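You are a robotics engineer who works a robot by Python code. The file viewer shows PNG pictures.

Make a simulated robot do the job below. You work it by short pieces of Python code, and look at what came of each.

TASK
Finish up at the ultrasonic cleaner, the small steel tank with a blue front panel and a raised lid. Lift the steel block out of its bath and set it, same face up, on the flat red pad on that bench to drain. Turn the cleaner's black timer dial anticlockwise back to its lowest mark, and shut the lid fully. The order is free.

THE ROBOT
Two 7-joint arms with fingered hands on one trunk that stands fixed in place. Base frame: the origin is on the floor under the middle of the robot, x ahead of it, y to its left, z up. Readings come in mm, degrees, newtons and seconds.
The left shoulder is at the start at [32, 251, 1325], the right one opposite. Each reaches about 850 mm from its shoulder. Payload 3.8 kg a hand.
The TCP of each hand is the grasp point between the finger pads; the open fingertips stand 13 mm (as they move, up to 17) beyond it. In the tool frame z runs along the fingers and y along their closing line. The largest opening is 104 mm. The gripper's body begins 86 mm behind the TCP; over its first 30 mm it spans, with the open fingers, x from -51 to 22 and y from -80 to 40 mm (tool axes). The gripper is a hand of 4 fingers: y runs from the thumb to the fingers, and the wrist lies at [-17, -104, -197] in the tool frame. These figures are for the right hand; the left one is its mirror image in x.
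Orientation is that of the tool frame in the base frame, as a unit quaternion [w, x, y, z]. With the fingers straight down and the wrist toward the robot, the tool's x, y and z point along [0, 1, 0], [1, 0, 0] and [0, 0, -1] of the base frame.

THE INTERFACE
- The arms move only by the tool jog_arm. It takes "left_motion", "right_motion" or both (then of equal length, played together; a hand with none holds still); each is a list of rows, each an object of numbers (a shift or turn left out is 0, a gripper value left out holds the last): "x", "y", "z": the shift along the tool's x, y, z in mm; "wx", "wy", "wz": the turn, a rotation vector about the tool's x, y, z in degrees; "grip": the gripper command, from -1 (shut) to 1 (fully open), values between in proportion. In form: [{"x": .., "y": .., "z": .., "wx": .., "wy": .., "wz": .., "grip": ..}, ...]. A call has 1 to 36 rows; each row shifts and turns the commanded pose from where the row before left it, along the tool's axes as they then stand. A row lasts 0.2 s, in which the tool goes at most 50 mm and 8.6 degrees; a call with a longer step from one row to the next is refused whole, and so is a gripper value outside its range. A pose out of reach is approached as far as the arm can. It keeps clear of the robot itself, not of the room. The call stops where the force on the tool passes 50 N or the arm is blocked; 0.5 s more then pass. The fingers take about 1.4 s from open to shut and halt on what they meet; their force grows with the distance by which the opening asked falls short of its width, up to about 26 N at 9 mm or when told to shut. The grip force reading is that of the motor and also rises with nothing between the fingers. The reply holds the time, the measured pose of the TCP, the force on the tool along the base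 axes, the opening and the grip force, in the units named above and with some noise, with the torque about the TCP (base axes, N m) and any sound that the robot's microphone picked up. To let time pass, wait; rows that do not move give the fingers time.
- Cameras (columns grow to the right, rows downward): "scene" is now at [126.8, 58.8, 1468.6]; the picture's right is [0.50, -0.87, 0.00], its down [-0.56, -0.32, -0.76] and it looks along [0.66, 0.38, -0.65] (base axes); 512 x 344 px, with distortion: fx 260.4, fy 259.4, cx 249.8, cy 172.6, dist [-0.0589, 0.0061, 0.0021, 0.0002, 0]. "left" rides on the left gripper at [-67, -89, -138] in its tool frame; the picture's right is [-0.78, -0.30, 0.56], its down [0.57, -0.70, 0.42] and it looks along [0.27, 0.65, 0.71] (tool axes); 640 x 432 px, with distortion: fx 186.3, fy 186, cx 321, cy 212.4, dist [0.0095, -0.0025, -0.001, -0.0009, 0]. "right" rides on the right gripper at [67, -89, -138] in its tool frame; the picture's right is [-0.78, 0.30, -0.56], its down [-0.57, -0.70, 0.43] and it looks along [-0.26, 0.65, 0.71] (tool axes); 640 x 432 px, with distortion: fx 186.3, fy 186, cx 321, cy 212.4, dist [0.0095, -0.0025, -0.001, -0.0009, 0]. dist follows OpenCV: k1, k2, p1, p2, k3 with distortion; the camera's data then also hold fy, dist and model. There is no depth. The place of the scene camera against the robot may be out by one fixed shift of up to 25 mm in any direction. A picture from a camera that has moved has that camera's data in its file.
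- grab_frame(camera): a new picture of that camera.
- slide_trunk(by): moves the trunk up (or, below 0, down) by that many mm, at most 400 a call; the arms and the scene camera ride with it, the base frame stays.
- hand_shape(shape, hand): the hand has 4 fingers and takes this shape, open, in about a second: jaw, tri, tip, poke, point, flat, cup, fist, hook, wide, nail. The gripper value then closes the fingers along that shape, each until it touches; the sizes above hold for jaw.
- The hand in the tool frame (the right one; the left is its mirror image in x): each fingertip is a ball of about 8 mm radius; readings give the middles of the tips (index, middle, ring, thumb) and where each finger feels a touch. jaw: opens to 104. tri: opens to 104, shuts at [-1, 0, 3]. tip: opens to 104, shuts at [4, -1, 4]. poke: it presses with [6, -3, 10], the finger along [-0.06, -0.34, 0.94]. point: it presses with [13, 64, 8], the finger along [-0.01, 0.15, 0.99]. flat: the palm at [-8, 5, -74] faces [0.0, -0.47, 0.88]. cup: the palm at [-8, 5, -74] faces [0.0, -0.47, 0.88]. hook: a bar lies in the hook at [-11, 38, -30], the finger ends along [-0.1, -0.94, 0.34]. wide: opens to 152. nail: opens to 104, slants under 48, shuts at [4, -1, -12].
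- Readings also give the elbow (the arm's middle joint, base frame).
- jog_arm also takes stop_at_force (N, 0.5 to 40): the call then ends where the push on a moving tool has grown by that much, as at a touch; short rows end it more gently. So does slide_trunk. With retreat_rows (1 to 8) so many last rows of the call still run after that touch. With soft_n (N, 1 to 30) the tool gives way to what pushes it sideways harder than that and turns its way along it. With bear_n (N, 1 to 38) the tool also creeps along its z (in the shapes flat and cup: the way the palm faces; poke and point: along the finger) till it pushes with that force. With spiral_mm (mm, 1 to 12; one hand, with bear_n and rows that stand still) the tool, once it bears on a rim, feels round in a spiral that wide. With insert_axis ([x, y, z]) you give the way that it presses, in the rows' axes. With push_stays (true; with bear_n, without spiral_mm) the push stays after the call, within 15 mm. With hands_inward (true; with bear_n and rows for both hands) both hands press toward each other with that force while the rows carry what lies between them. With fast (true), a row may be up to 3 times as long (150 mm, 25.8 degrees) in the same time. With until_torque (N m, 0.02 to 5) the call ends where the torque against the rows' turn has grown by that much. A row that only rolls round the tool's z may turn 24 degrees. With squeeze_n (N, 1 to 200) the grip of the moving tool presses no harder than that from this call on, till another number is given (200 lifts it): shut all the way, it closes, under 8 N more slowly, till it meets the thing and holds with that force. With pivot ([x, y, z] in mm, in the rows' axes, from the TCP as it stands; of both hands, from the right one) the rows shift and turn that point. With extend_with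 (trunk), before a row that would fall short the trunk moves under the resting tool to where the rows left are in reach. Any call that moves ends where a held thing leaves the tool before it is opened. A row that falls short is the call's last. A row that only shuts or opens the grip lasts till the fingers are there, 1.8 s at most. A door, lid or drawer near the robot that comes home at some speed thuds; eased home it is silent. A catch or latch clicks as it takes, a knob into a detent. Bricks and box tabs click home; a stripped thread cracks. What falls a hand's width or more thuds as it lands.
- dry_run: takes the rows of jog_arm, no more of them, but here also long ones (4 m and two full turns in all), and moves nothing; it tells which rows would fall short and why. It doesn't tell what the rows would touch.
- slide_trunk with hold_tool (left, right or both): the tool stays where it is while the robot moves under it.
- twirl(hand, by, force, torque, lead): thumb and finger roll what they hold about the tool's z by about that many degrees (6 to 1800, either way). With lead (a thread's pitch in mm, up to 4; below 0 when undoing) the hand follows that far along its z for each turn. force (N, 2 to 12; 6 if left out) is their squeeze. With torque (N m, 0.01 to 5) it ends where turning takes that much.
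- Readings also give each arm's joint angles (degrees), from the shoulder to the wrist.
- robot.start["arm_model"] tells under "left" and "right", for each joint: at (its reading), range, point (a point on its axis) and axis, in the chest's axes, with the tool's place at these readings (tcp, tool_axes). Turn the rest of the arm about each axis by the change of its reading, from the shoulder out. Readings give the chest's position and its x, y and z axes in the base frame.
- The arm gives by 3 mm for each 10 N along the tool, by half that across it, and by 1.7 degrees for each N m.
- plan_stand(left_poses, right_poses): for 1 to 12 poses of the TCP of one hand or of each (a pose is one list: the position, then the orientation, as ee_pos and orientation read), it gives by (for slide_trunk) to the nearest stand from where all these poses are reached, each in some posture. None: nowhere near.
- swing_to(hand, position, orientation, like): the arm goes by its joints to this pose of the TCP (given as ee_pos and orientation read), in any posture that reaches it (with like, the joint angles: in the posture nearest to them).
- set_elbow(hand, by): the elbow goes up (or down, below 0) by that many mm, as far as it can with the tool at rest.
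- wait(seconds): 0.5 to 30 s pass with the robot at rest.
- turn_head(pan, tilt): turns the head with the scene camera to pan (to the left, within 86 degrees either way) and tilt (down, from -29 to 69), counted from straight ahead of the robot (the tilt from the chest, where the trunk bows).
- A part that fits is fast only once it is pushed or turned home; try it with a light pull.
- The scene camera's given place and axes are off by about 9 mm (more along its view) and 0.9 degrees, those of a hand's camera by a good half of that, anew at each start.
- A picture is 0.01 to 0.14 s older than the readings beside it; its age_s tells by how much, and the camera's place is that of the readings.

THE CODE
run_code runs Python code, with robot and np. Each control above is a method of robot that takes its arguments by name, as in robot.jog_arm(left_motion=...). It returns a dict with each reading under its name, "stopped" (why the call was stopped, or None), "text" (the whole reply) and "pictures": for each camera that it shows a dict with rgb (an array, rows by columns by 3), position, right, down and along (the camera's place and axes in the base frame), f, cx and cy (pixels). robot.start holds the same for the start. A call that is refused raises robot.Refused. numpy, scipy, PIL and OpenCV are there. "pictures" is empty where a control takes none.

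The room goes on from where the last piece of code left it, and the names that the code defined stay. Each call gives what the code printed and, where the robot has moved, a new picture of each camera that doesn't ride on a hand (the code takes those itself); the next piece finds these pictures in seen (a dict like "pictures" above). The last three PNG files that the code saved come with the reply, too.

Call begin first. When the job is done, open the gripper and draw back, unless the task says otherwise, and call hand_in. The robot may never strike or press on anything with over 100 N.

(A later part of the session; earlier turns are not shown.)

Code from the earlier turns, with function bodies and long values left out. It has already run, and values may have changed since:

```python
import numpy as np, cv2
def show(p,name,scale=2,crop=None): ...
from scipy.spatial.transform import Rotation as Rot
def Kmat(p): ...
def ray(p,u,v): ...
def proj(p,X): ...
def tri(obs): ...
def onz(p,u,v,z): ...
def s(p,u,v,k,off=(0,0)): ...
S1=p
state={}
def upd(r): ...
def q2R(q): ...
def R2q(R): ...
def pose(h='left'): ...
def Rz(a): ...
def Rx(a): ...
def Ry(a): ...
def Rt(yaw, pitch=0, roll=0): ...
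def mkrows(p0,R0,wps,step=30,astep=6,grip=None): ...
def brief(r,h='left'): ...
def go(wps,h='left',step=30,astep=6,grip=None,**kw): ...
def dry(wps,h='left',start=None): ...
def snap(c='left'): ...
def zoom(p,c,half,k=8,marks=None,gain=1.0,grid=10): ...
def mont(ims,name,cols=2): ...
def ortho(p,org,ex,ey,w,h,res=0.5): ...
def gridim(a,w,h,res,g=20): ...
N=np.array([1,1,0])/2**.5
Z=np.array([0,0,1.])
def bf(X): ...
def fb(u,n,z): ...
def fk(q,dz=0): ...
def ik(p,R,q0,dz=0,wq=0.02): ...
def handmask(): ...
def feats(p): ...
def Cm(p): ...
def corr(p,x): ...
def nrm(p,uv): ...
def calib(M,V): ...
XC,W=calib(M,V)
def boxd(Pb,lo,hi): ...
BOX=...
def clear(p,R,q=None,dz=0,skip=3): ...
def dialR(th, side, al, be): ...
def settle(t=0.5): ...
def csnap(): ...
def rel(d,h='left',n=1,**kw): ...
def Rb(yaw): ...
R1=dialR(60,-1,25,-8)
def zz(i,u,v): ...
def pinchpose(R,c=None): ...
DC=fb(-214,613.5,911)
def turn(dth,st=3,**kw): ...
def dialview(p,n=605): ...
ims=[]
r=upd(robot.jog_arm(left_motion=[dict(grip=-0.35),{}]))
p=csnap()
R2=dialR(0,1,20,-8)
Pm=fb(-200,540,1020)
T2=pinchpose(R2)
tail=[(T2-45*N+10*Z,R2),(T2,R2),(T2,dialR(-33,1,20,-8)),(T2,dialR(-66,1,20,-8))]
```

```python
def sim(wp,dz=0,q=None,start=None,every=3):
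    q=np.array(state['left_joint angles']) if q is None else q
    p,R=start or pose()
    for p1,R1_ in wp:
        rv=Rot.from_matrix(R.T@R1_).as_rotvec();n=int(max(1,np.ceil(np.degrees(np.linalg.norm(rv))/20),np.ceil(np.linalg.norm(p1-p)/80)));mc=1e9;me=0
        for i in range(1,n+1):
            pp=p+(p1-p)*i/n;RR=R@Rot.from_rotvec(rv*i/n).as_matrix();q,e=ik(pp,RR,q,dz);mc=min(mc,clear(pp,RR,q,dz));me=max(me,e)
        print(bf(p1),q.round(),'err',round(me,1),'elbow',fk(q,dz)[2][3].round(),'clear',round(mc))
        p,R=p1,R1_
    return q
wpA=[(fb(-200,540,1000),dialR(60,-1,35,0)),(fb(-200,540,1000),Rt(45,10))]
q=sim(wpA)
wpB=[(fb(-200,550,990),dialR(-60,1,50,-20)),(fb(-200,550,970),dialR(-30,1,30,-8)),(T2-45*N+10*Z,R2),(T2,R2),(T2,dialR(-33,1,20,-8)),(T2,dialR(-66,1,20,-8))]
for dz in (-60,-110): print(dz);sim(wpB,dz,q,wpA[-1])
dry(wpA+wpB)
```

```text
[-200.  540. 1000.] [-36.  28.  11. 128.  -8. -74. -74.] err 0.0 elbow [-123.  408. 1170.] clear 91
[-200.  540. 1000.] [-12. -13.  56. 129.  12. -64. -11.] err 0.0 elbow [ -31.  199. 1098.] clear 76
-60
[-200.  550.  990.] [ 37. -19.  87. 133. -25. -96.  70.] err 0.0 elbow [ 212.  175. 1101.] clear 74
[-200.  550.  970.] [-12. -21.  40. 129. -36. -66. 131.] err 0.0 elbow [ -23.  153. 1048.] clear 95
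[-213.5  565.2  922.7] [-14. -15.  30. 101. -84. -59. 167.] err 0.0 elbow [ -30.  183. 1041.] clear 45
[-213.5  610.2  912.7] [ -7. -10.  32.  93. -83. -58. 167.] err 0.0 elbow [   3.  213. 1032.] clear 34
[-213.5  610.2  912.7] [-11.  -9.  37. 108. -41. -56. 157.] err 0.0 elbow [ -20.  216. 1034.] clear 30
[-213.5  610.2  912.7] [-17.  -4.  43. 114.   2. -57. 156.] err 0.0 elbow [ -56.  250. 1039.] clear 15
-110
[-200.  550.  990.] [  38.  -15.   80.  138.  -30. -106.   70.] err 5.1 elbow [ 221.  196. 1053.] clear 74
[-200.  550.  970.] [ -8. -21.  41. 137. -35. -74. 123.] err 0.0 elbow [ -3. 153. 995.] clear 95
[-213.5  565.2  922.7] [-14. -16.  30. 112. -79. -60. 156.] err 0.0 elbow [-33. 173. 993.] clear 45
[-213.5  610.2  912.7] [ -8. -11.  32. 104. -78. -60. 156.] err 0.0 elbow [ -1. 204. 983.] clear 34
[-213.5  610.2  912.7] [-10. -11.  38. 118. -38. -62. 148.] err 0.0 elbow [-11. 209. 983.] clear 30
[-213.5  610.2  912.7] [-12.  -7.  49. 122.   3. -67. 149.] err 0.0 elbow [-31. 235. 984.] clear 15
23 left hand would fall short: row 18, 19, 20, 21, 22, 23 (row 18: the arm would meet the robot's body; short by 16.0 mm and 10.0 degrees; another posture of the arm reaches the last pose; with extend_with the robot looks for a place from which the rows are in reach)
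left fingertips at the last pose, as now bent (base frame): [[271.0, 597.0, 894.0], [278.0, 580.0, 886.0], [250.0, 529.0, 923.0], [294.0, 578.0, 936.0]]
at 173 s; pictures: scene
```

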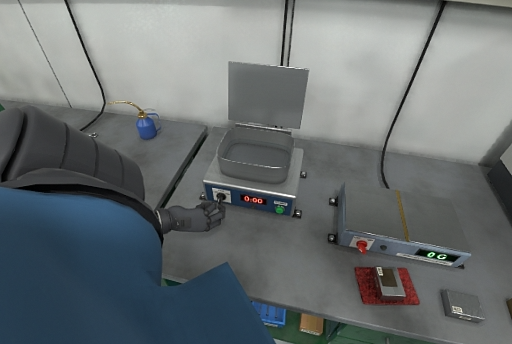

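```python
for al,be in [(20,0),(25,0),(20,5),(12,-5),(28,-8),(28,5)]:
    R2=dialR(0,1,al,be);T2=pinchpose(R2)
    tail=[(T2-45*N+10*Z,R2),(T2,R2)]+[(T2,dialR(t,1,al,be)) for t in (-22,-44,-55,-66)]
    p,R=pose();rows=mkrows(p,R,[(Pm,pose()[1]),(Pm,Rt(45,45)),(Pm,R2)]+tail,120,25)
    r=robot.dry_run(left_motion=rows);print(al,be,len(rows),r['text'].split('\n')[0][:150],[round(clear(DC,dialR(t,1,al,be))) for t in (0,-30,-60,-66)])
```

```text
20 0 15 every row is in reach [33, 26, 10, 8]
25 0 15 every row is in reach [34, 29, 11, 9]
20 5 15 every row is in reach [32, 22, 7, 5]
12 -5 15 every row is in reach [26, 20, 11, 9]
28 -8 15 left hand would fall short: row 14, 15 (row 14: joint 5 at its end (1 is at the shoulder); short by 1.0 mm and 8.0 degrees; another posture of the arm [30, 30, 18, 15]
28 5 15 every row is in reach [30, 27, 9, 7]
at 173 s; pictures: scene
```

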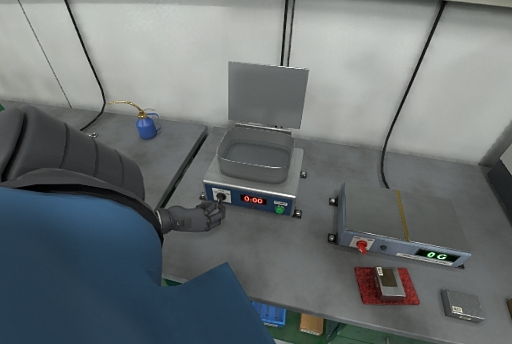

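```python
R2=dialR(0,1,20,0);T2=pinchpose(R2)
settle()
go([(Pm,pose()[1]),(Pm,Rt(45,45))])
go([(Pm,R2)])
pts=fk(state['left_joint angles'])[2];print(bf(pts[3]),bf(pts[5]))
settle()
tail=[(T2-45*N+10*Z,R2),(T2,R2)]+[(T2,dialR(t,1,20,0)) for t in (-22,-44,-55,-66)]
dry(tail)
```

```text
t 180.0 stopped None | pos [ 242.3  520.8 1020.6] q [0.144, 0.351, 0.855, 0.353] F [0.1, 0.6, -1.3] M [-0.02, 0.01, -0.04] w 34.0 gf 0.1 
   J [-41.1, 71.3, -30.8, 122.1, 126.7, 95.2, -46.7] elbow [-34.2, 550.9, 1308.4]
    ["left joints allow a turn about the tool's z of: [170.0, -160.0]"]
t 183.7 stopped None | pos [ 238.1  525.1 1020. ] q [0.531, -0.315, 0.756, 0.218] F [-0.1, -0.4, 0.2] M [-0.04, 0.03, 0.0] w 34.0 gf 0.1 
   J [-30.9, 27.7, -7.4, 116.5, 127.3, 98.5, 0.9] elbow [-100.5, 396.8, 1151.3]
    ["left joints allow a turn about the tool's z of: [260.0, -60.0]"]
[-352.2  208.  1151.6] [ -99.1  346.4 1073. ]
6 every row is in reach
left fingertips at the last pose, as now bent (base frame): [[274.0, 600.0, 893.0], [281.0, 583.0, 886.0], [246.0, 532.0, 916.0], [291.0, 577.0, 936.0]]
at 184 s; pictures: scene
```

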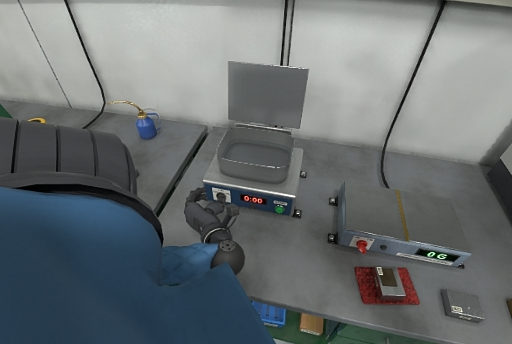

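```python
DC=fb(-214.3,614,911);T2=pinchpose(R2)
r=go([(T2-45*N+15*Z,R2)],step=15,stop_at_force=5)
settle();p=csnap();ims=[dialview(p)]
r=go([(T2-22*N,R2)],step=5,stop_at_force=4)
settle();print(bf(pose()[0]-T2));p=csnap();ims.append(dialview(p));mont(ims,'a.png');show(p,'b.png')
```

```text
t 188.4 stopped None | pos [246.5 552.1 928.3] q [0.53, -0.312, 0.757, 0.221] F [-0.2, 0.0, 0.2] M [-0.05, -0.01, 0.01] w 34.0 gf 0.1 
   J [-23.7, 25.1, -9.7, 93.0, 126.4, 87.6, 13.0] elbow [-71.0, 381.9, 1137.2]
    ["left joints allow a turn about the tool's z of: [230.0, -60.0]"]
t 190.6 stopped None | pos [265.8 567.4 914.8] q [0.53, -0.312, 0.757, 0.221] F [0.7, -1.4, 0.5] M [-0.01, 0.04, 0.01] w 34.0 gf 0.1 
   J [-18.9, 25.7, -10.5, 86.3, 127.7, 85.0, 14.4] elbow [-43.2, 386.4, 1127.3]
    ["left joints allow a turn about the tool's z of: [230.0, -60.0]"]
[  0.9 -21.2   1.9]
at 191 s; pictures: scene, a.png, b.png
```

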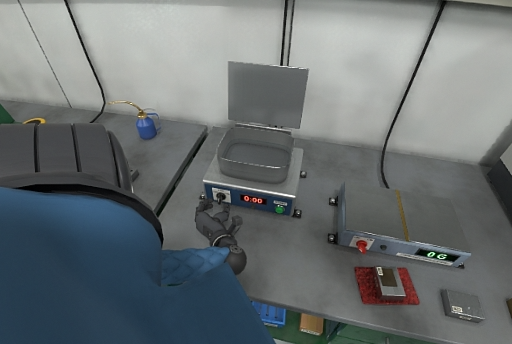

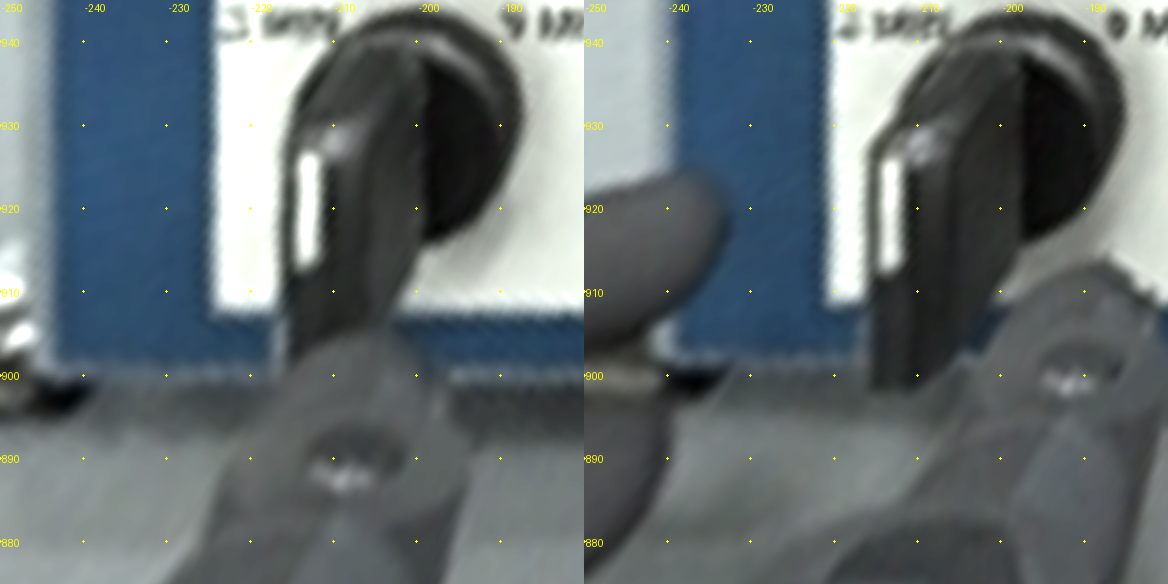

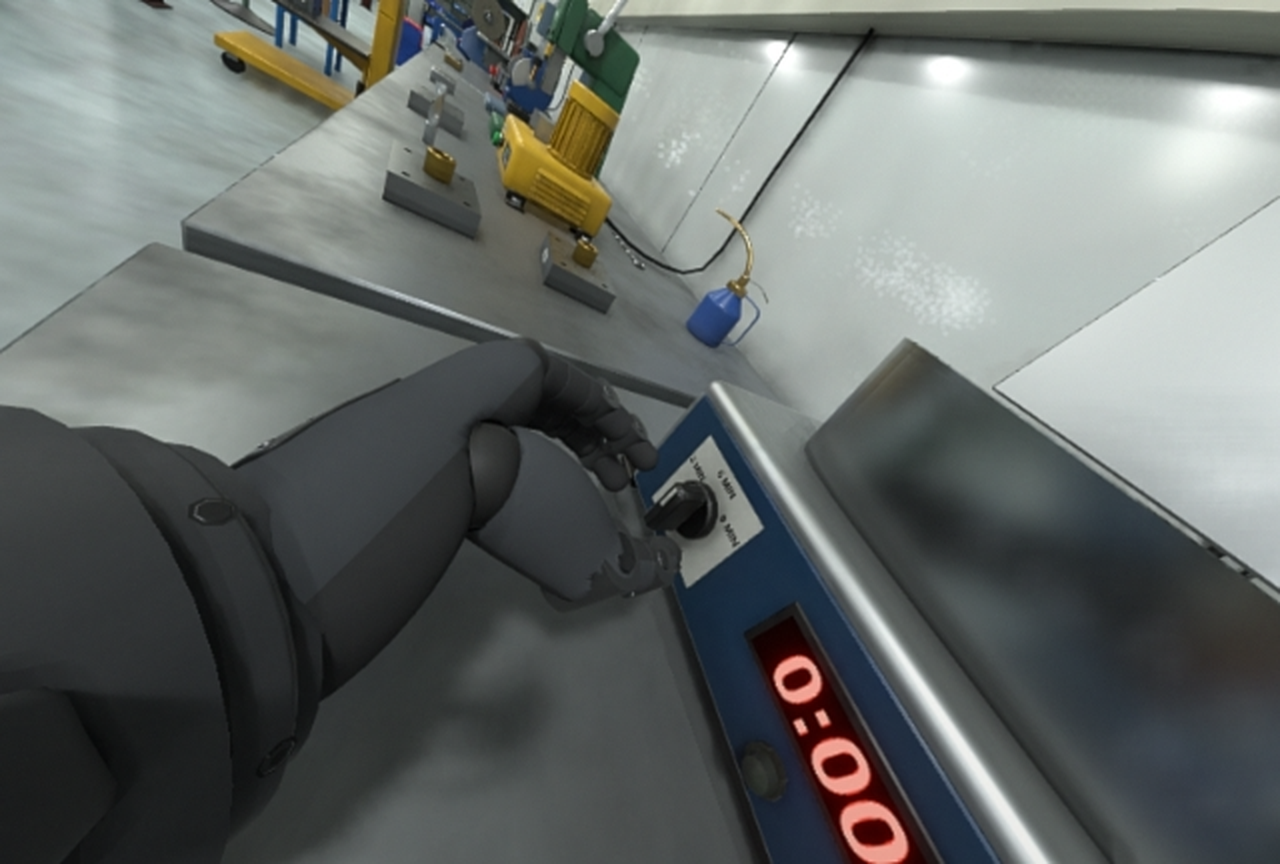

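```python
DC=fb(-213.9,614,911);T2=pinchpose(R2)
r=go([(T2,R2)],step=3,stop_at_force=3)
settle();e=pose()[0]-T2;print(bf(e))
if np.linalg.norm(e)>1.3 and not r['stopped']:
    rel(-0.8*e,stop_at_force=3);settle();print(bf(pose()[0]-T2))
r=upd(robot.jog_arm(left_motion=[dict(grip=-1),{},{}],squeeze_n=22));brief(r)
brief(settle())
print(np.array([bf(pose()[0]+pose()[1]@np.array(t)) for t in state['left_fingertips']]))
dialview(csnap()).save('a.png')
```

```text
t 193.1 stopped None | pos [282.6 584.4 912.5] q [0.53, -0.315, 0.757, 0.217] F [0.0, -0.3, 0.5] M [-0.01, -0.01, -0.03] w 34.0 gf 0.1 
   J [-16.2, 26.3, -9.6, 83.0, 128.8, 82.5, 14.2] elbow [-31.7, 387.4, 1126.9]
    ["left joints allow a turn about the tool's z of: [230.0, -60.0]"]
[ 0.4  2.2 -0. ]
t 194.2 stopped None | pos [280.1 581.9 910. ] q [0.53, -0.314, 0.757, 0.218] F [0.2, -0.3, 0.1] M [0.02, 0.02, 0.06] w 34.0 gf 0.1 
   J [-16.5, 26.2, -9.7, 83.2, 128.6, 82.7, 14.3] elbow [-34.1, 385.8, 1126.2]
    ["left joints allow a turn about the tool's z of: [230.0, -60.0]"]
[ 0.5 -1.2 -2.8]
t 197.3 stopped None | pos [280.4 582.  910. ] q [0.53, -0.314, 0.756, 0.218] F [-1.2, -0.1, -0.6] M [0.03, -0.01, 0.07] w 8.1 gf 21.8 
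   J [-16.4, 26.1, -9.7, 83.1, 128.5, 82.7, 14.4] elbow [-34.1, 385.8, 1126.2]
    ['left_touch: [[-9.2, 8.4, 5.1], [11.0, 7.6, 2.9], -, [-0.2, -4.5, 1.6]]', "left joints allow a turn about the tool's z of: [230.0, -60.0]"]
t 197.8 stopped None | pos [280.4 582.  909.9] q [0.53, -0.314, 0.756, 0.218] F [0.2, 0.6, -0.5] M [0.06, -0.02, 0.01] w 8.1 gf 22.3 
   J [-16.4, 26.1, -9.7, 83.1, 128.5, 82.7, 14.4] elbow [-34.1, 385.8, 1126.2]
    ['left_touch: [[-8.4, 7.4, 5.1], [10.8, 6.5, 3.4], -, [0.0, -3.4, 1.5]]']
[[-225.5  616.4  916. ]
 [-226.4  608.7  899.1]
 [-208.2  539.2  903.2]
 [-203.6  611.1  908.8]]
at 198 s; pictures: scene, a.png
```

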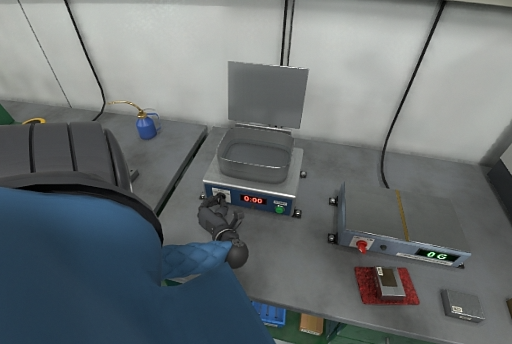

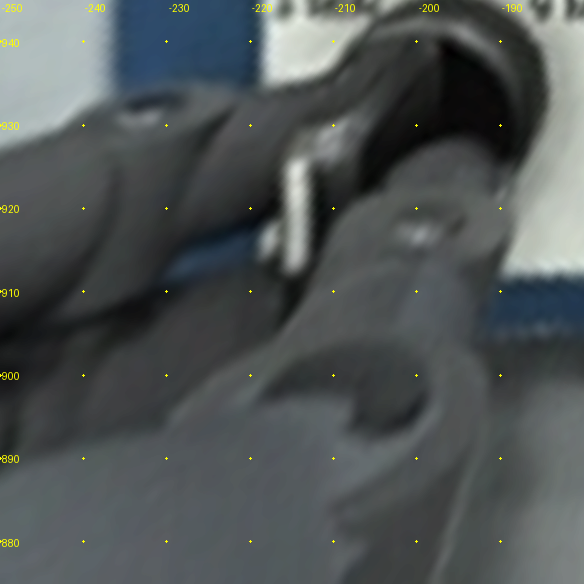

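```python
r=upd(robot.jog_arm(left_motion=[dict(grip=-0.55)]))
rel(fb(0,1.2,2.0),n=2,stop_at_force=3)
settle();print(bf(pose()[0]-T2))
r=upd(robot.jog_arm(left_motion=[dict(grip=-1),{},{}],squeeze_n=22))
brief(settle())
print(np.array([bf(pose()[0]+pose()[1]@np.array(t)) for t in state['left_fingertips']]))
```

```text
t 200.2 stopped None | pos [282.6 582.5 911.9] q [0.53, -0.315, 0.757, 0.217] F [0.2, -0.3, 0.6] M [0.0, 0.0, 0.04] w 23.7 gf 0.1 
   J [-16.5, 26.3, -9.5, 83.5, 128.7, 82.7, 14.0] elbow [-33.7, 392.2, 1124.9]
    ["left joints allow a turn about the tool's z of: [230.0, -60.0]"]
[ 1.8  0.8 -0.8]
t 203.1 stopped None | pos [280.1 582.7 913. ] q [0.53, -0.316, 0.755, 0.221] F [-2.3, 0.3, 1.5] M [0.1, -0.04, 0.24] w 6.7 gf 22.3 
   J [-16.4, 26.2, -9.4, 83.4, 128.6, 83.1, 14.0] elbow [-32.1, 389.4, 1123.7]
    ['left_touch: [[-10.8, 11.8, 10.6], [10.4, 5.3, 4.0], -, [0.5, -5.4, 2.2]]']
[[-225.7  616.1  919.5]
 [-225.1  609.1  902.5]
 [-209.   539.6  906.2]
 [-202.8  611.9  910.9]]
at 203 s; pictures: scene
```

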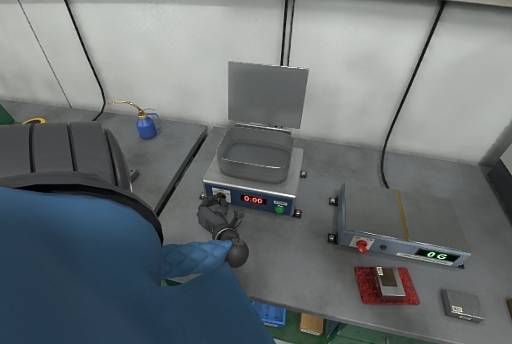

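```python
ims=[]
for k in range(3):
    r=turn(-15,until_torque=0.5)
    r2=settle();brief(r2);p=csnap();ims.append(dialview(p))
    if r['stopped'] or np.linalg.norm(state['left_ft_force'])>10: break
mont(ims,'a.png',3)
```

```text
t 204.3 stopped None | pos [279.5 583.1 912.7] q [0.565, -0.384, 0.721, 0.119] F [-3.3, 2.3, 1.5] M [0.09, -0.02, 0.27] w 6.7 gf 22.0 
   J [-21.1, 27.5, -5.1, 90.6, 136.9, 76.1, 20.2] elbow [-56.1, 396.9, 1133.9]
    ['left_touch: [[-10.3, 11.6, 10.5], [10.9, 5.3, 4.4], -, [0.0, -4.7, 2.2]]', "left joints allow a turn about the tool's z of: [240.0, -40.0]"]
   torque about N 0.049 F bench [-4.  -0.7  1.5]
t 204.8 stopped None | pos [279.5 583.1 912.7] q [0.565, -0.384, 0.72, 0.119] F [-3.8, 1.3, 1.4] M [0.08, 0.02, 0.25] w 6.7 gf 21.7 
   J [-21.2, 27.5, -5.1, 90.6, 136.9, 76.0, 20.3] elbow [-56.1, 396.9, 1133.9]
    ['left_touch: [[-10.6, 11.9, 11.3], [11.2, 6.6, 3.3], -, [-0.3, -5.1, 2.0]]']
t 206.1 stopped None | pos [279.3 585.1 913.7] q [0.59, -0.445, 0.674, 0.018] F [-2.3, 2.1, 0.8] M [0.04, 0.05, 0.22] w 6.7 gf 22.0 
   J [-26.2, 28.1, 0.3, 96.1, 144.9, 66.8, 26.0] elbow [-77.0, 400.8, 1146.7]
    ['left_touch: [[-10.3, 12.7, 11.2], [11.0, 6.1, 4.5], -, [-0.1, -5.1, 2.0]]', "left joints allow a turn about the tool's z of: [260.0, -20.0]"]
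   torque about N 0.064 F bench [-3.1 -0.1  0.8]
t 206.7 stopped None | pos [279.3 585.1 913.7] q [0.589, -0.445, 0.674, 0.017] F [-3.1, 1.7, 2.1] M [0.01, 0.02, 0.24] w 6.7 gf 22.3 
   J [-26.2, 28.1, 0.3, 96.1, 144.9, 66.7, 26.0] elbow [-76.0, 403.0, 1146.5]
    ['left_touch: [[-10.3, 11.5, 10.2], [11.3, 6.5, 4.1], -, [-0.6, -4.3, 2.2]]']
t 208.0 stopped None | pos [277.4 585.5 911.4] q [0.606, -0.495, 0.617, -0.086] F [-4.6, 1.7, 2.6] M [0.0, 0.06, 0.21] w 6.7 gf 22.0 
   J [-30.9, 28.5, 5.4, 98.9, 152.3, 55.5, 32.5] elbow [-97.0, 408.7, 1154.8]
    ['left_touch: [[-10.7, 12.0, 10.8], [10.9, 5.3, 4.0], -, [1.0, -5.0, 1.8]]', "left joints allow a turn about the tool's z of: [270.0, -10.0]"]
   torque about N 0.042 F bench [-4.5 -2.1  2.6]
t 208.5 stopped None | pos [277.3 585.5 911.4] q [0.606, -0.496, 0.615, -0.09] F [-3.9, 1.5, 2.8] M [0.0, 0.06, 0.2] w 6.7 gf 22.1 
   J [-31.1, 28.5, 5.5, 99.0, 152.6, 55.1, 32.7] elbow [-98.4, 406.1, 1156.6]
    ['left_touch: [[-10.7, 10.7, 10.8], [11.3, 5.5, 4.6], -, [0.4, -5.5, 1.2]]']
at 209 s; pictures: scene, a.png
```

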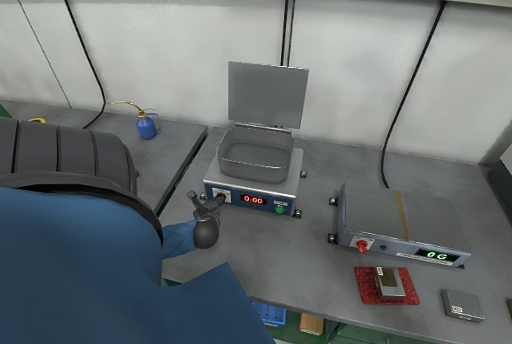

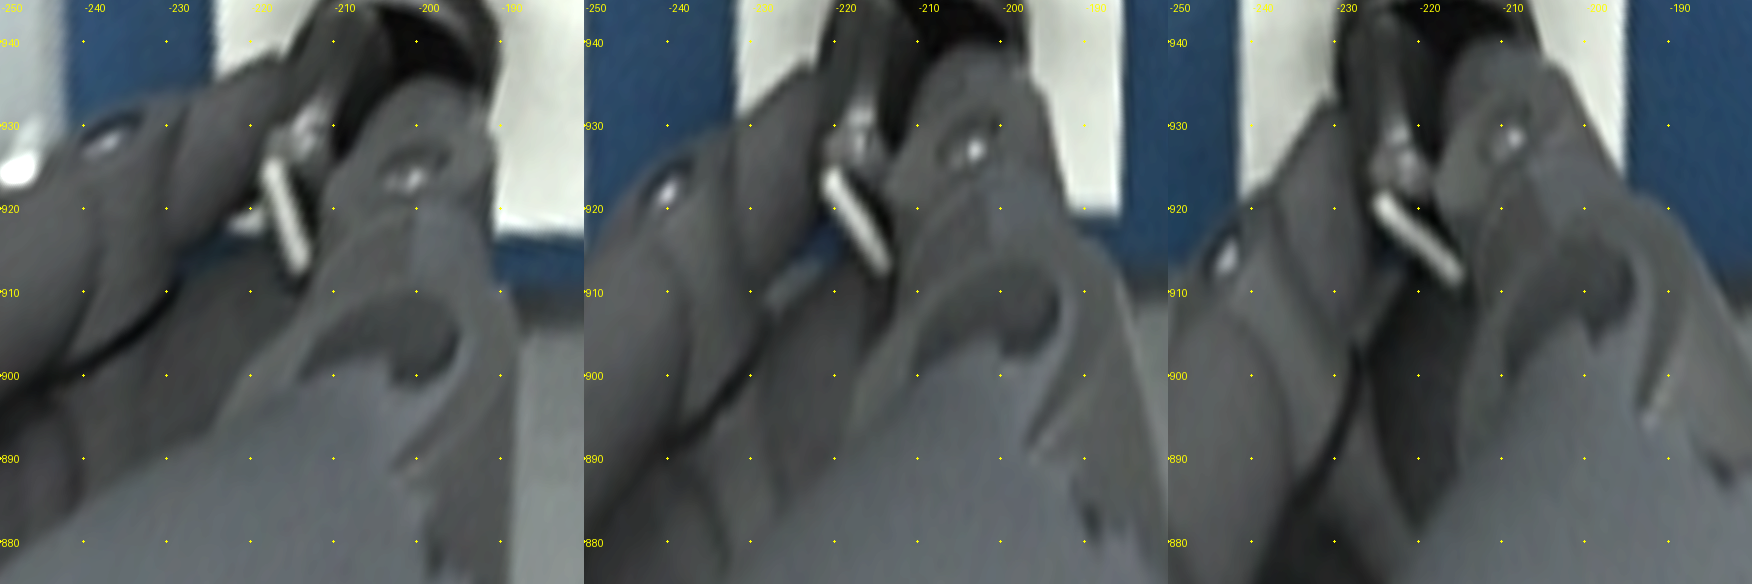

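```python
r=turn(-13,st=2,until_torque=0.25)
r2=settle();brief(r2);p=csnap();dialview(p).save('a.png');print(clear(*pose()))
```

```text
t 210.2 stopped None | pos [278.3 585.8 911.1] q [0.612, -0.532, 0.558, -0.174] F [-5.3, 1.8, 4.5] M [0.06, 0.1, 0.24] w 6.6 gf 21.7 
   J [-34.6, 29.3, 8.8, 99.5, 158.1, 44.6, 39.0] elbow [-112.9, 410.7, 1167.0]
    ['left_touch: [[-10.8, 11.6, 10.3], [10.9, 5.2, 3.0], -, [1.2, -5.5, 3.5]]', "left joints allow a turn about the tool's z of: [290.0, 0.0]", 'heard: click']
   torque about N 0.113 F bench [-5.  -2.5  4.5]
t 210.7 stopped None | pos [278.2 585.9 911. ] q [0.613, -0.532, 0.557, -0.176] F [-6.0, 2.1, 5.5] M [0.03, 0.09, 0.22] w 6.6 gf 21.9 
   J [-34.6, 29.3, 8.9, 99.4, 158.2, 44.2, 39.2] elbow [-112.9, 410.7, 1167.0]
    ['left_touch: [[-11.1, 10.4, 11.3], [10.7, 4.7, 3.4], -, [1.7, -6.3, 2.9]]']
10.971406514682712
at 211 s; pictures: scene, a.png
```

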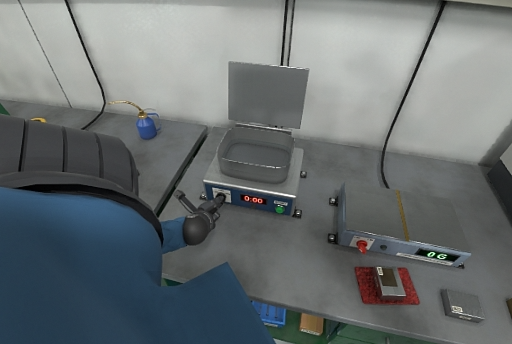

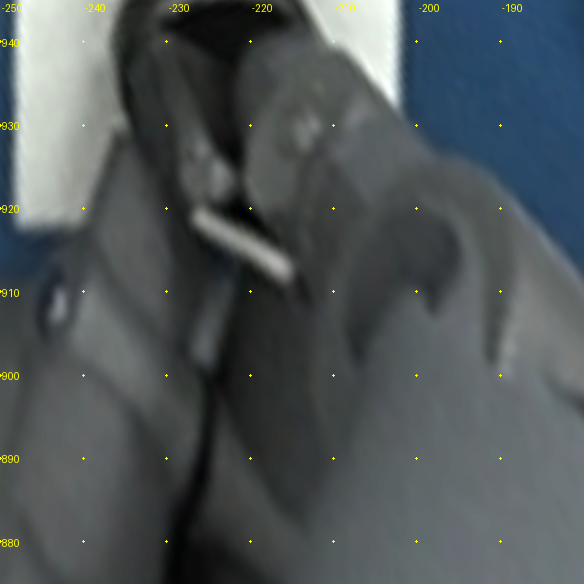

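```python
r=upd(robot.jog_arm(left_motion=[dict(grip=-0.55),{}],squeeze_n=200));brief(r)
rel(fb(0,-30,0),n=6,stop_at_force=4)
settle();p0,R0=pose()
go([(p0+fb(0,-15,25),dialR(-45,1,20,0))],step=10,astep=4,stop_at_force=5)
settle();p=csnap();dialview(p).save('a.png');show(p,'b.png')
```

```text
t 213.1 stopped None | pos [277.5 586.5 911.7] q [0.612, -0.535, 0.556, -0.175] F [0.6, -0.2, -0.3] M [0.02, -0.01, 0.0] w 23.9 gf 0.0 
   J [-34.7, 29.3, 9.0, 99.6, 158.5, 44.5, 39.1] elbow [-114.6, 408.6, 1169.0]
    ["left joints allow a turn about the tool's z of: [180.0, 0.0]"]
t 214.8 stopped None | pos [257.4 562.7 911.1] q [0.61, -0.532, 0.559, -0.178] F [-0.1, -0.5, 0.8] M [-0.02, 0.01, -0.01] w 23.9 gf 0.0 
   J [-38.3, 26.3, 9.0, 103.3, 155.0, 44.8, 40.0] elbow [-131.1, 400.5, 1172.4]
    ["left joints allow a turn about the tool's z of: [360.0, -10.0]"]
t 217.0 stopped None | pos [248.7 552.7 936.1] q [0.612, -0.492, 0.612, -0.089] F [0.3, 0.3, 0.6] M [0.03, -0.02, 0.03] w 23.9 gf 0.0 
   J [-38.4, 25.2, 6.5, 109.3, 148.6, 58.6, 33.1] elbow [-136.0, 391.5, 1168.1]
    ["left joints allow a turn about the tool's z of: [270.0, -10.0]"]
at 217 s; pictures: scene, a.png, b.png
```

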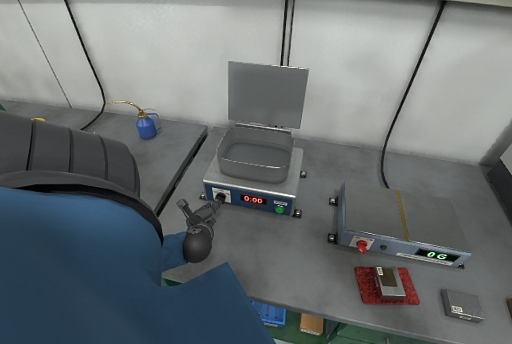

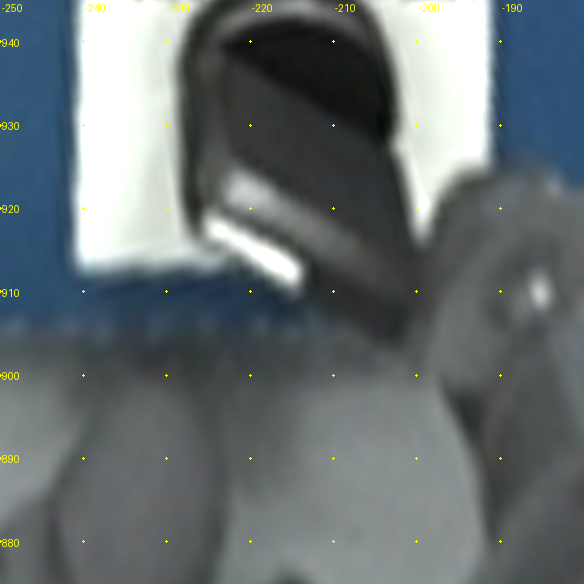

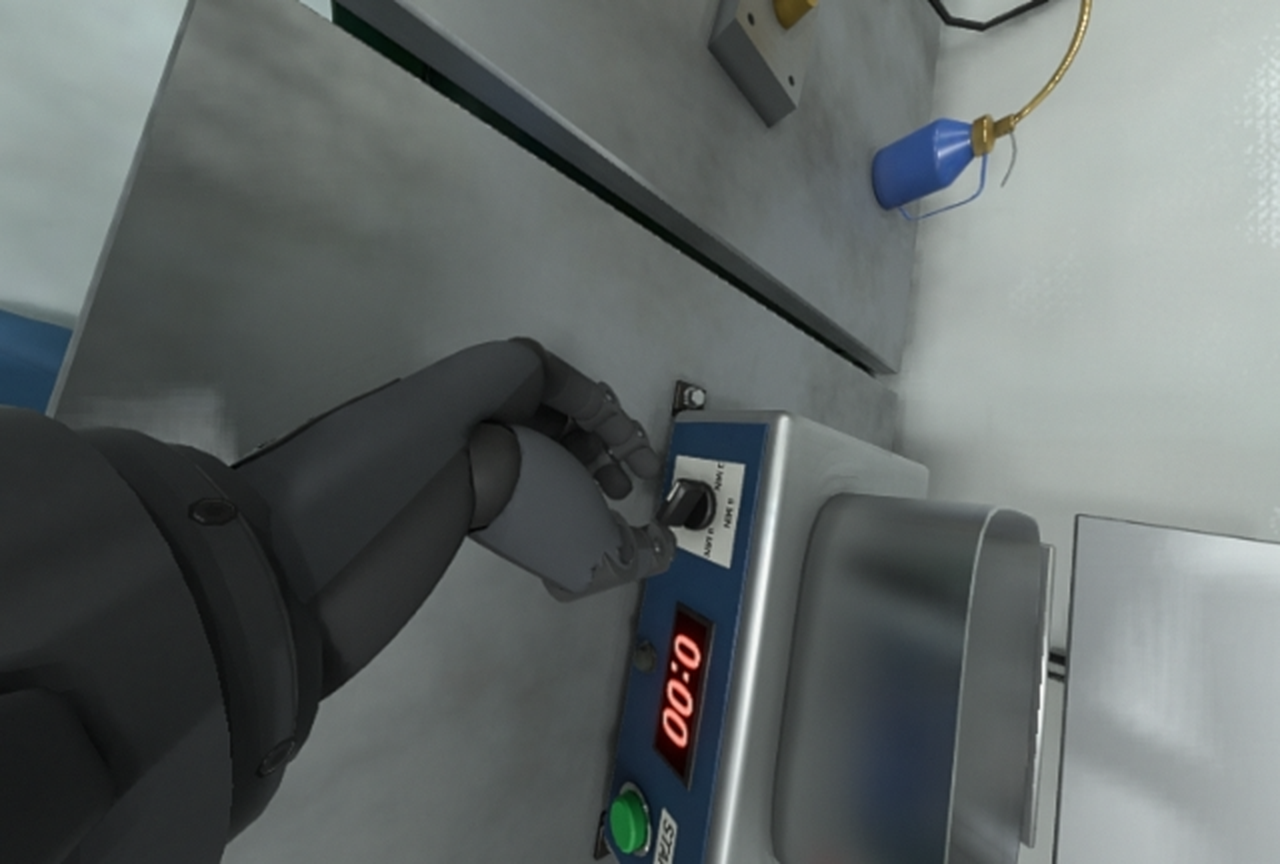

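```python
Pm=fb(-200,545,1030)
wp=[(fb(-205,550,1000),R2),(Pm,Rt(45,45)),(Pm,dialR(0,-1,25,-8)),(Pm,R1),(fb(-200,600,1130),Rt(30,0))]
dry(wp)
```

```text
19 left hand would fall short: row 13, 14, 15 (row 13: joint 1, 5 at its end (1 is at the shoulder); short by 1.0 mm and 4.0 degrees; another posture of the arm reaches the last pose; with extend_with the robot looks for a place from which the rows are in reach)
left fingertips at the last pose, as now bent (base frame): [[305.0, 568.0, 1125.0], [294.0, 584.0, 1125.0], [262.0, 588.0, 1183.0], [266.0, 555.0, 1126.0]]
at 217 s; pictures: scene
```

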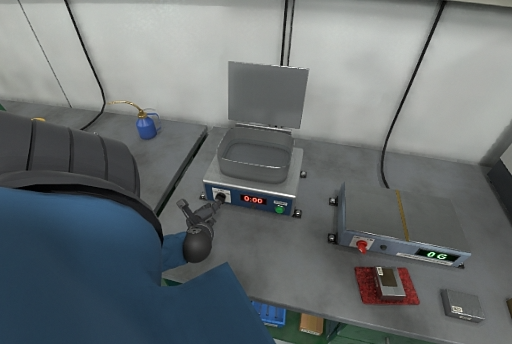

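```python
wp=[(fb(-205,550,1000),R2),(fb(-200,570,1090),Rt(45,55)),(fb(-150,640,1200),Rt(45,55))]
dry(wp)
q=sim(wp)
for P_,R_2 in [(fb(-150,640,1220),Rt(45,20)),(fb(-150,640,1220),Rt(20,0))]:
    q,e=ik(P_,R_2,np.array([-10,60,40,110,60,-90,30.]));print(q,e)
```

```text
8 every row is in reach
left fingertips at the last pose, as now bent (base frame): [[364.0, 562.0, 1213.0], [350.0, 576.0, 1212.0], [292.0, 545.0, 1225.0], [341.0, 552.0, 1181.0]]
[-205.  550. 1000.] [-29.  25.  -6. 111. 126.  94.   2.] err 0.0 elbow [ -95.  385. 1143.] clear 72
[-200.  570. 1090.] [-58.  68.  -6. 125. 119.  93. -51.] err 0.0 elbow [ -65.  547. 1323.] clear 115
[-150.  640. 1200.] [-63.  68.  26. 135. 139.  81. -70.] err 0.0 elbow [ -61.  553. 1341.] clear 128
[-19.8  45.4  39.7 136.6  18.8 -88.8  44.5] 0.01279238250494586
[-17.2  56.1  46.8 119.7  55.7 -91.   19.4] 0.003656599444805677
at 217 s; pictures: scene
```

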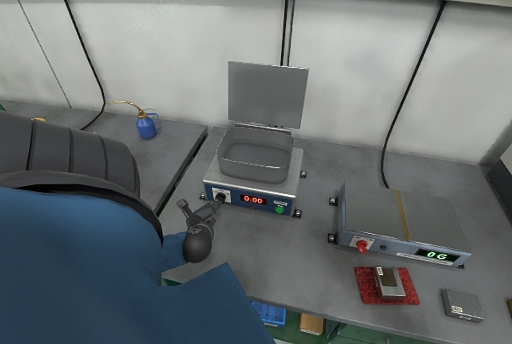

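```python
go(wp[:1],step=20);go(wp[1:]);brief(settle())
BOX.append(((-256,860,1040),(0,930,1242)))
qa=np.array(state['left_joint angles'])
for P_,R_2 in [(fb(-150,640,1220),Rt(45,20)),(fb(-150,640,1240),Rt(20,0))]:
    qb,e=ik(P_,R_2,np.array([-10,60,40,110,60,-90,30.]));print(qb)
    for t in np.linspace(0,1,9):
        q=qa+(qb-qa)*t;p,R,_=fk(q);print('  ',bf(p).round(),round(clear(p,R,q,skip=0)))
```

```text
t 219.4 stopped None | pos [243.8 532.6 998.7] q [0.525, -0.315, 0.759, 0.22] F [0.5, 0.2, 0.3] M [-0.02, 0.02, -0.01] w 23.9 gf 0.0 
   J [-29.0, 26.1, -6.8, 111.4, 127.1, 95.4, 1.8] elbow [-93.5, 390.8, 1142.7]
    ["left joints allow a turn about the tool's z of: [250.0, -60.0]"]
t 223.9 stopped None | pos [ 343.3  557.7 1201.8] q [0.177, 0.341, 0.818, 0.429] F [-0.6, -0.1, 0.0] M [-0.02, 0.02, 0.01] w 23.9 gf 0.1 
   J [-56.5, 60.6, 23.5, 136.5, 136.3, 76.3, -77.3] elbow [-87.3, 537.9, 1308.4]
    ["left joints allow a turn about the tool's z of: [50.0, -340.0]"]
t 224.4 stopped None | pos [ 343.6  556.9 1202.2] q [0.178, 0.341, 0.817, 0.429] F [-0.5, 0.7, -0.3] M [-0.01, 0.01, 0.02] w 23.9 gf 0.1 
   J [-56.5, 60.6, 23.3, 136.4, 135.9, 76.3, -77.0] elbow [-87.3, 537.9, 1308.4]
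[-19.8  45.4  39.4 136.7  18.7 -88.9  44.7]
   [-151.  634. 1204.] 144
   [ -62.  623. 1273.] 210
   [   5.  581. 1313.] 261
   [  45.  539. 1314.] 277
   [  58.  521. 1285.] 270
   [  43.  536. 1246.] 230
   [  -1.  575. 1219.] 187
   [ -68.  617. 1211.] 166
   [-150.  640. 1220.] 169
[-15.5  58.1  47.7 119.7  57.4 -93.6  20.2]
   [-151.  634. 1204.] 144
   [ -67.  640. 1264.] 198
   [  -3.  619. 1304.] 229
   [  36.  592. 1314.] 261
   [  47.  578. 1300.] 255
   [  31.  584. 1273.] 229
   [ -12.  606. 1250.] 203
   [ -76.  629. 1238.] 187
   [-150.  640. 1240.] 165
at 224 s; pictures: scene
```

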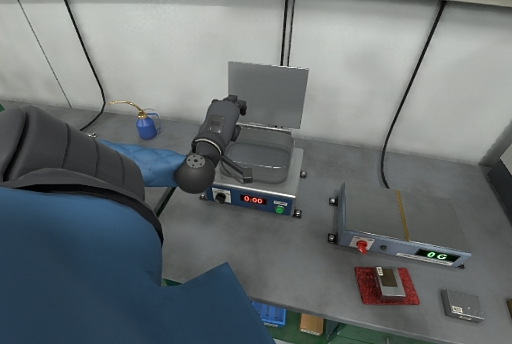

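```python
P_=fb(-40,630,1260);R_2=Rt(15,0)
qb,e=ik(P_,R_2,np.array([-15,60,40,110,60,-90,20.]));print(qb,e)
try:
    r=upd(robot.swing_to(hand='left',position=P_.tolist(),orientation=R2q(R_2),like=qb.tolist()));brief(r)
except robot.Refused as ex: print(ex)
```

```text
[-14.1  83.6  27.4 120.1  66.  -76.5  42.8] 0.012992027176015976
t 228.8 stopped None | pos [ 418.6  474.3 1261.1] q [0.001, 0.607, 0.795, 0.002] F [0.6, -1.6, 0.9] M [0.02, 0.02, 0.03] w 23.9 gf 0.1 
   J [-14.1, 83.1, 28.3, 121.1, 65.6, -77.5, 43.3] elbow [44.5, 573.4, 1382.6]
at 229 s; pictures: scene
```

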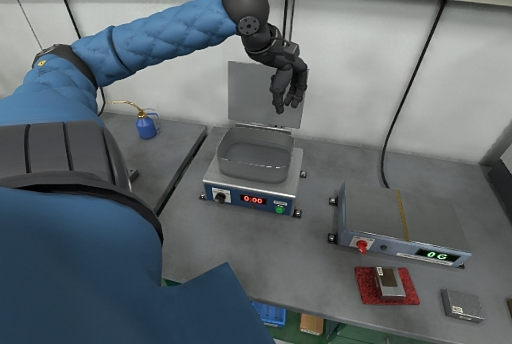

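```python
def onn(p,u,v,n):
    o_,d=ray(p,u,v);return o_+d*(n-o_@N)/(d@N)
wb=bf(onz(*s(W[1],880,228,2),850));print('wall foot',wb, bf(onz(*s(W[3],760,235,2),850)))
nw=wb[1]
b=bf(onn(*s(S1,800,135,2.5),nw));print('shelf back',b)
print('shelf front',bf(onz(*s(S1,800,80,2.5),b[2])),bf(onz(*s(S1,548,88,2.5),b[2])),'trunking',bf(onn(*s(S1,800,292,2.5),nw-40)),bf(onn(*s(S1,800,348,2.5),nw-40)))
for P_,R_2 in [(fb(-200,860,1290),Rt(90,0)),(fb(-170,880,1290),Rt(100,10)),(fb(-130,900,1290),Rt(45,-10))]:
    q,e=ik(P_,R_2,np.array(state['left_joint angles']));print(q,e,bf(P_+R_2@[-67,-89,-138]),bf(P_+R_2@[17,-104,-197]))
```

```text
wall foot [ 177.6 1092.5  850. ] [ 174.7 1101.1  850. ]
shelf back [  65.3 1092.5 1683.2]
shelf front [  42.2  810.3 1683.2] [-192.9  802.  1683.2] trunking [  73.4 1052.5 1479.5] [  78.  1052.5 1404.7]
[-52.3 119.5  35.8  50.9  80.4 -75.1  77.2] 0.03470393536530328 [ -89.7  844.4 1428. ] [-138.5  774.4 1487. ]
[-64.  130.8  36.6  39.9  78.9 -78.1  88.9] 0.052951716851828534 [ -40.1  870.9 1410.4] [ -67.8  787.7 1465.9]
[-64.  135.4   1.8  21.9 157.8 -56.5   6.2] 14.64391813441783 [ -63.   836.3 1441.4] [-147.   831.8 1502.1]
at 229 s; pictures: none, as the robot has not moved
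```

```python
wp=[(fb(-150,740,1300),Rt(60,5)),(fb(-200,860,1310),Rt(92,8))]
dry(wp)
go(wp,step=25)
brief(settle());p=csnap();W[20]=p;show(p,'a.png');print(bf(p['position']))
```

```text
4 every row is in reach
left fingertips at the last pose, as now bent (base frame): [[475.0, 770.0, 1307.0], [455.0, 768.0, 1307.0], [437.0, 734.0, 1361.0], [467.0, 730.0, 1302.0]]
t 232.2 stopped None | pos [ 467.7  747.1 1305.6] q [-0.004, -0.015, 0.997, 0.07] F [0.1, -0.4, -0.7] M [0.04, 0.01, 0.02] w 23.9 gf 0.1 
   J [-45.1, 120.4, 27.6, 60.4, 73.7, -76.9, 87.5] elbow [166.6, 519.5, 1513.3]
    ["left joints allow a turn about the tool's z of: [100.0, -30.0]"]
t 232.8 stopped None | pos [ 468.2  746.4 1305. ] q [-0.004, -0.015, 0.997, 0.071] F [-0.2, 0.0, -0.2] M [-0.01, 0.02, 0.0] w 23.9 gf 0.0 
   J [-45.2, 120.5, 27.6, 60.3, 73.7, -76.8, 87.5] elbow [166.2, 522.3, 1516.2]
[ -72.2  836.5 1434.3]
at 233 s; pictures: scene, a.png
```

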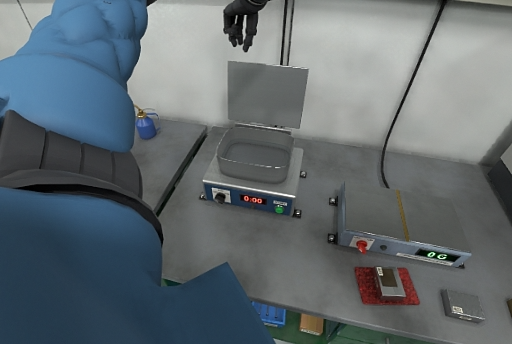

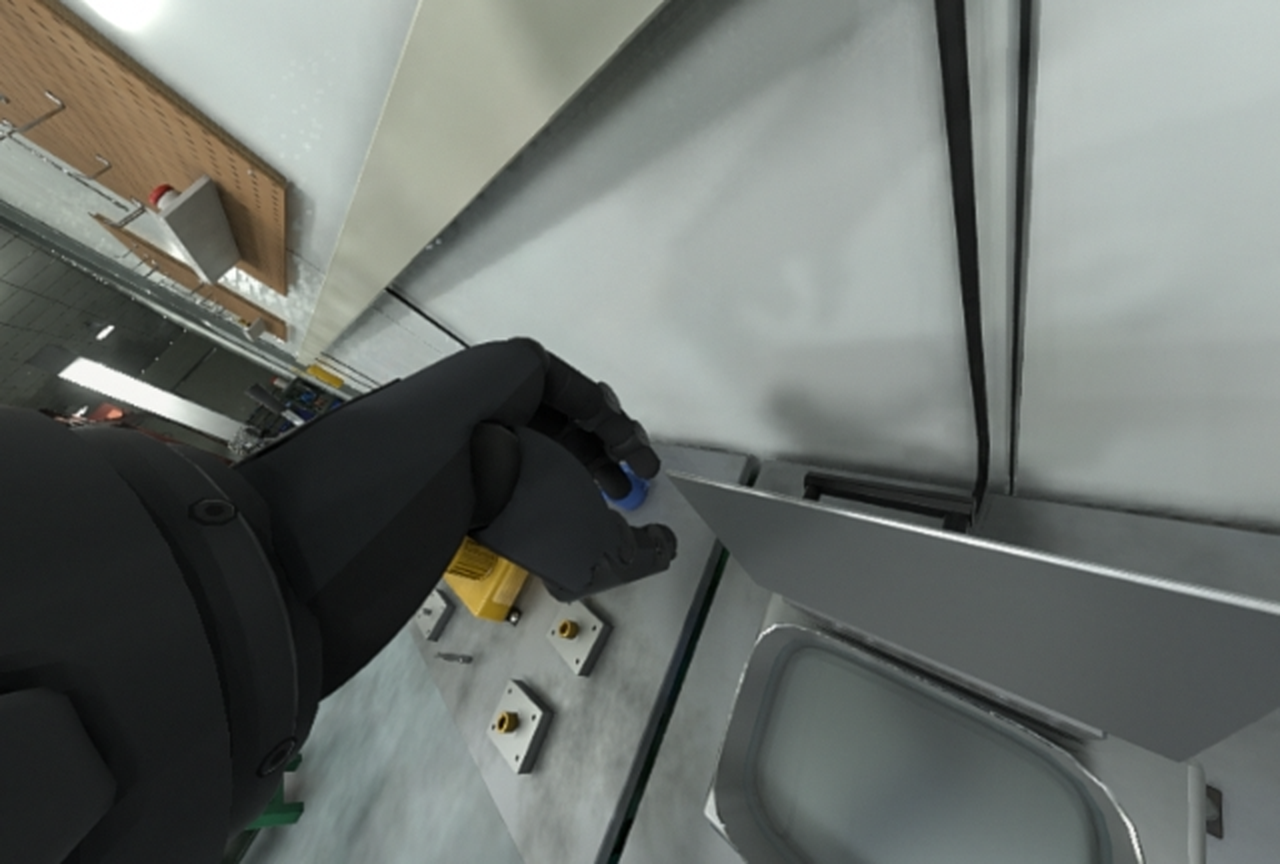

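```python
wp=[(fb(-230,885,1290),Rt(105,8))]
dry(wp);go(wp,step=20);settle();W[21]=csnap();print(bf(W[21]['position']))
wp=[(fb(-300,865,1280),Rt(105,8))]
dry(wp);go(wp,step=20);settle();W[22]=csnap();print(bf(W[22]['position']))
c=fb(-130,925,1205)
mont([zoom(W[i],proj(W[i],c)[0],90,5,gain=1.6,grid=20) for i in (20,21,22)],'a.png',2)
show(W[22],'b.png')
```

```text
1 every row is in reach
left fingertips at the last pose, as now bent (base frame): [[465.0, 813.0, 1292.0], [446.0, 807.0, 1292.0], [436.0, 769.0, 1346.0], [467.0, 772.0, 1287.0]]
t 233.9 stopped None | pos [ 462.7  791.3 1293.8] q [-0.009, -0.129, 0.989, 0.067] F [0.0, 0.1, -0.1] M [0.02, -0.02, 0.02] w 23.9 gf 0.1 
   J [-63.6, 128.4, 32.5, 32.2, 84.8, -76.6, 83.0] elbow [224.5, 492.4, 1481.0]
    ["left joints allow a turn about the tool's z of: [90.0, 0.0]"]
[-104.5  892.6 1422.5]
1 every row is in reach
left fingertips at the last pose, as now bent (base frame): [[401.0, 846.0, 1279.0], [382.0, 840.0, 1278.0], [373.0, 802.0, 1332.0], [403.0, 805.0, 1274.0]]
t 236.4 stopped None | pos [ 398.1  822.8 1278.2] q [-0.01, -0.132, 0.989, 0.066] F [-0.1, 0.1, 0.8] M [0.0, 0.0, -0.02] w 23.9 gf 0.0 
   J [-49.5, 116.2, 26.1, 48.9, 75.0, -76.1, 87.8] elbow [159.1, 535.5, 1489.4]
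    ["left joints allow a turn about the tool's z of: [100.0, -10.0]"]
[-172.7  869.  1407.8]
zoom origin 349 156 k 5
zoom origin 385 214 k 5
zoom origin 555 251 k 5
at 237 s; pictures: scene, a.png, b.png
```

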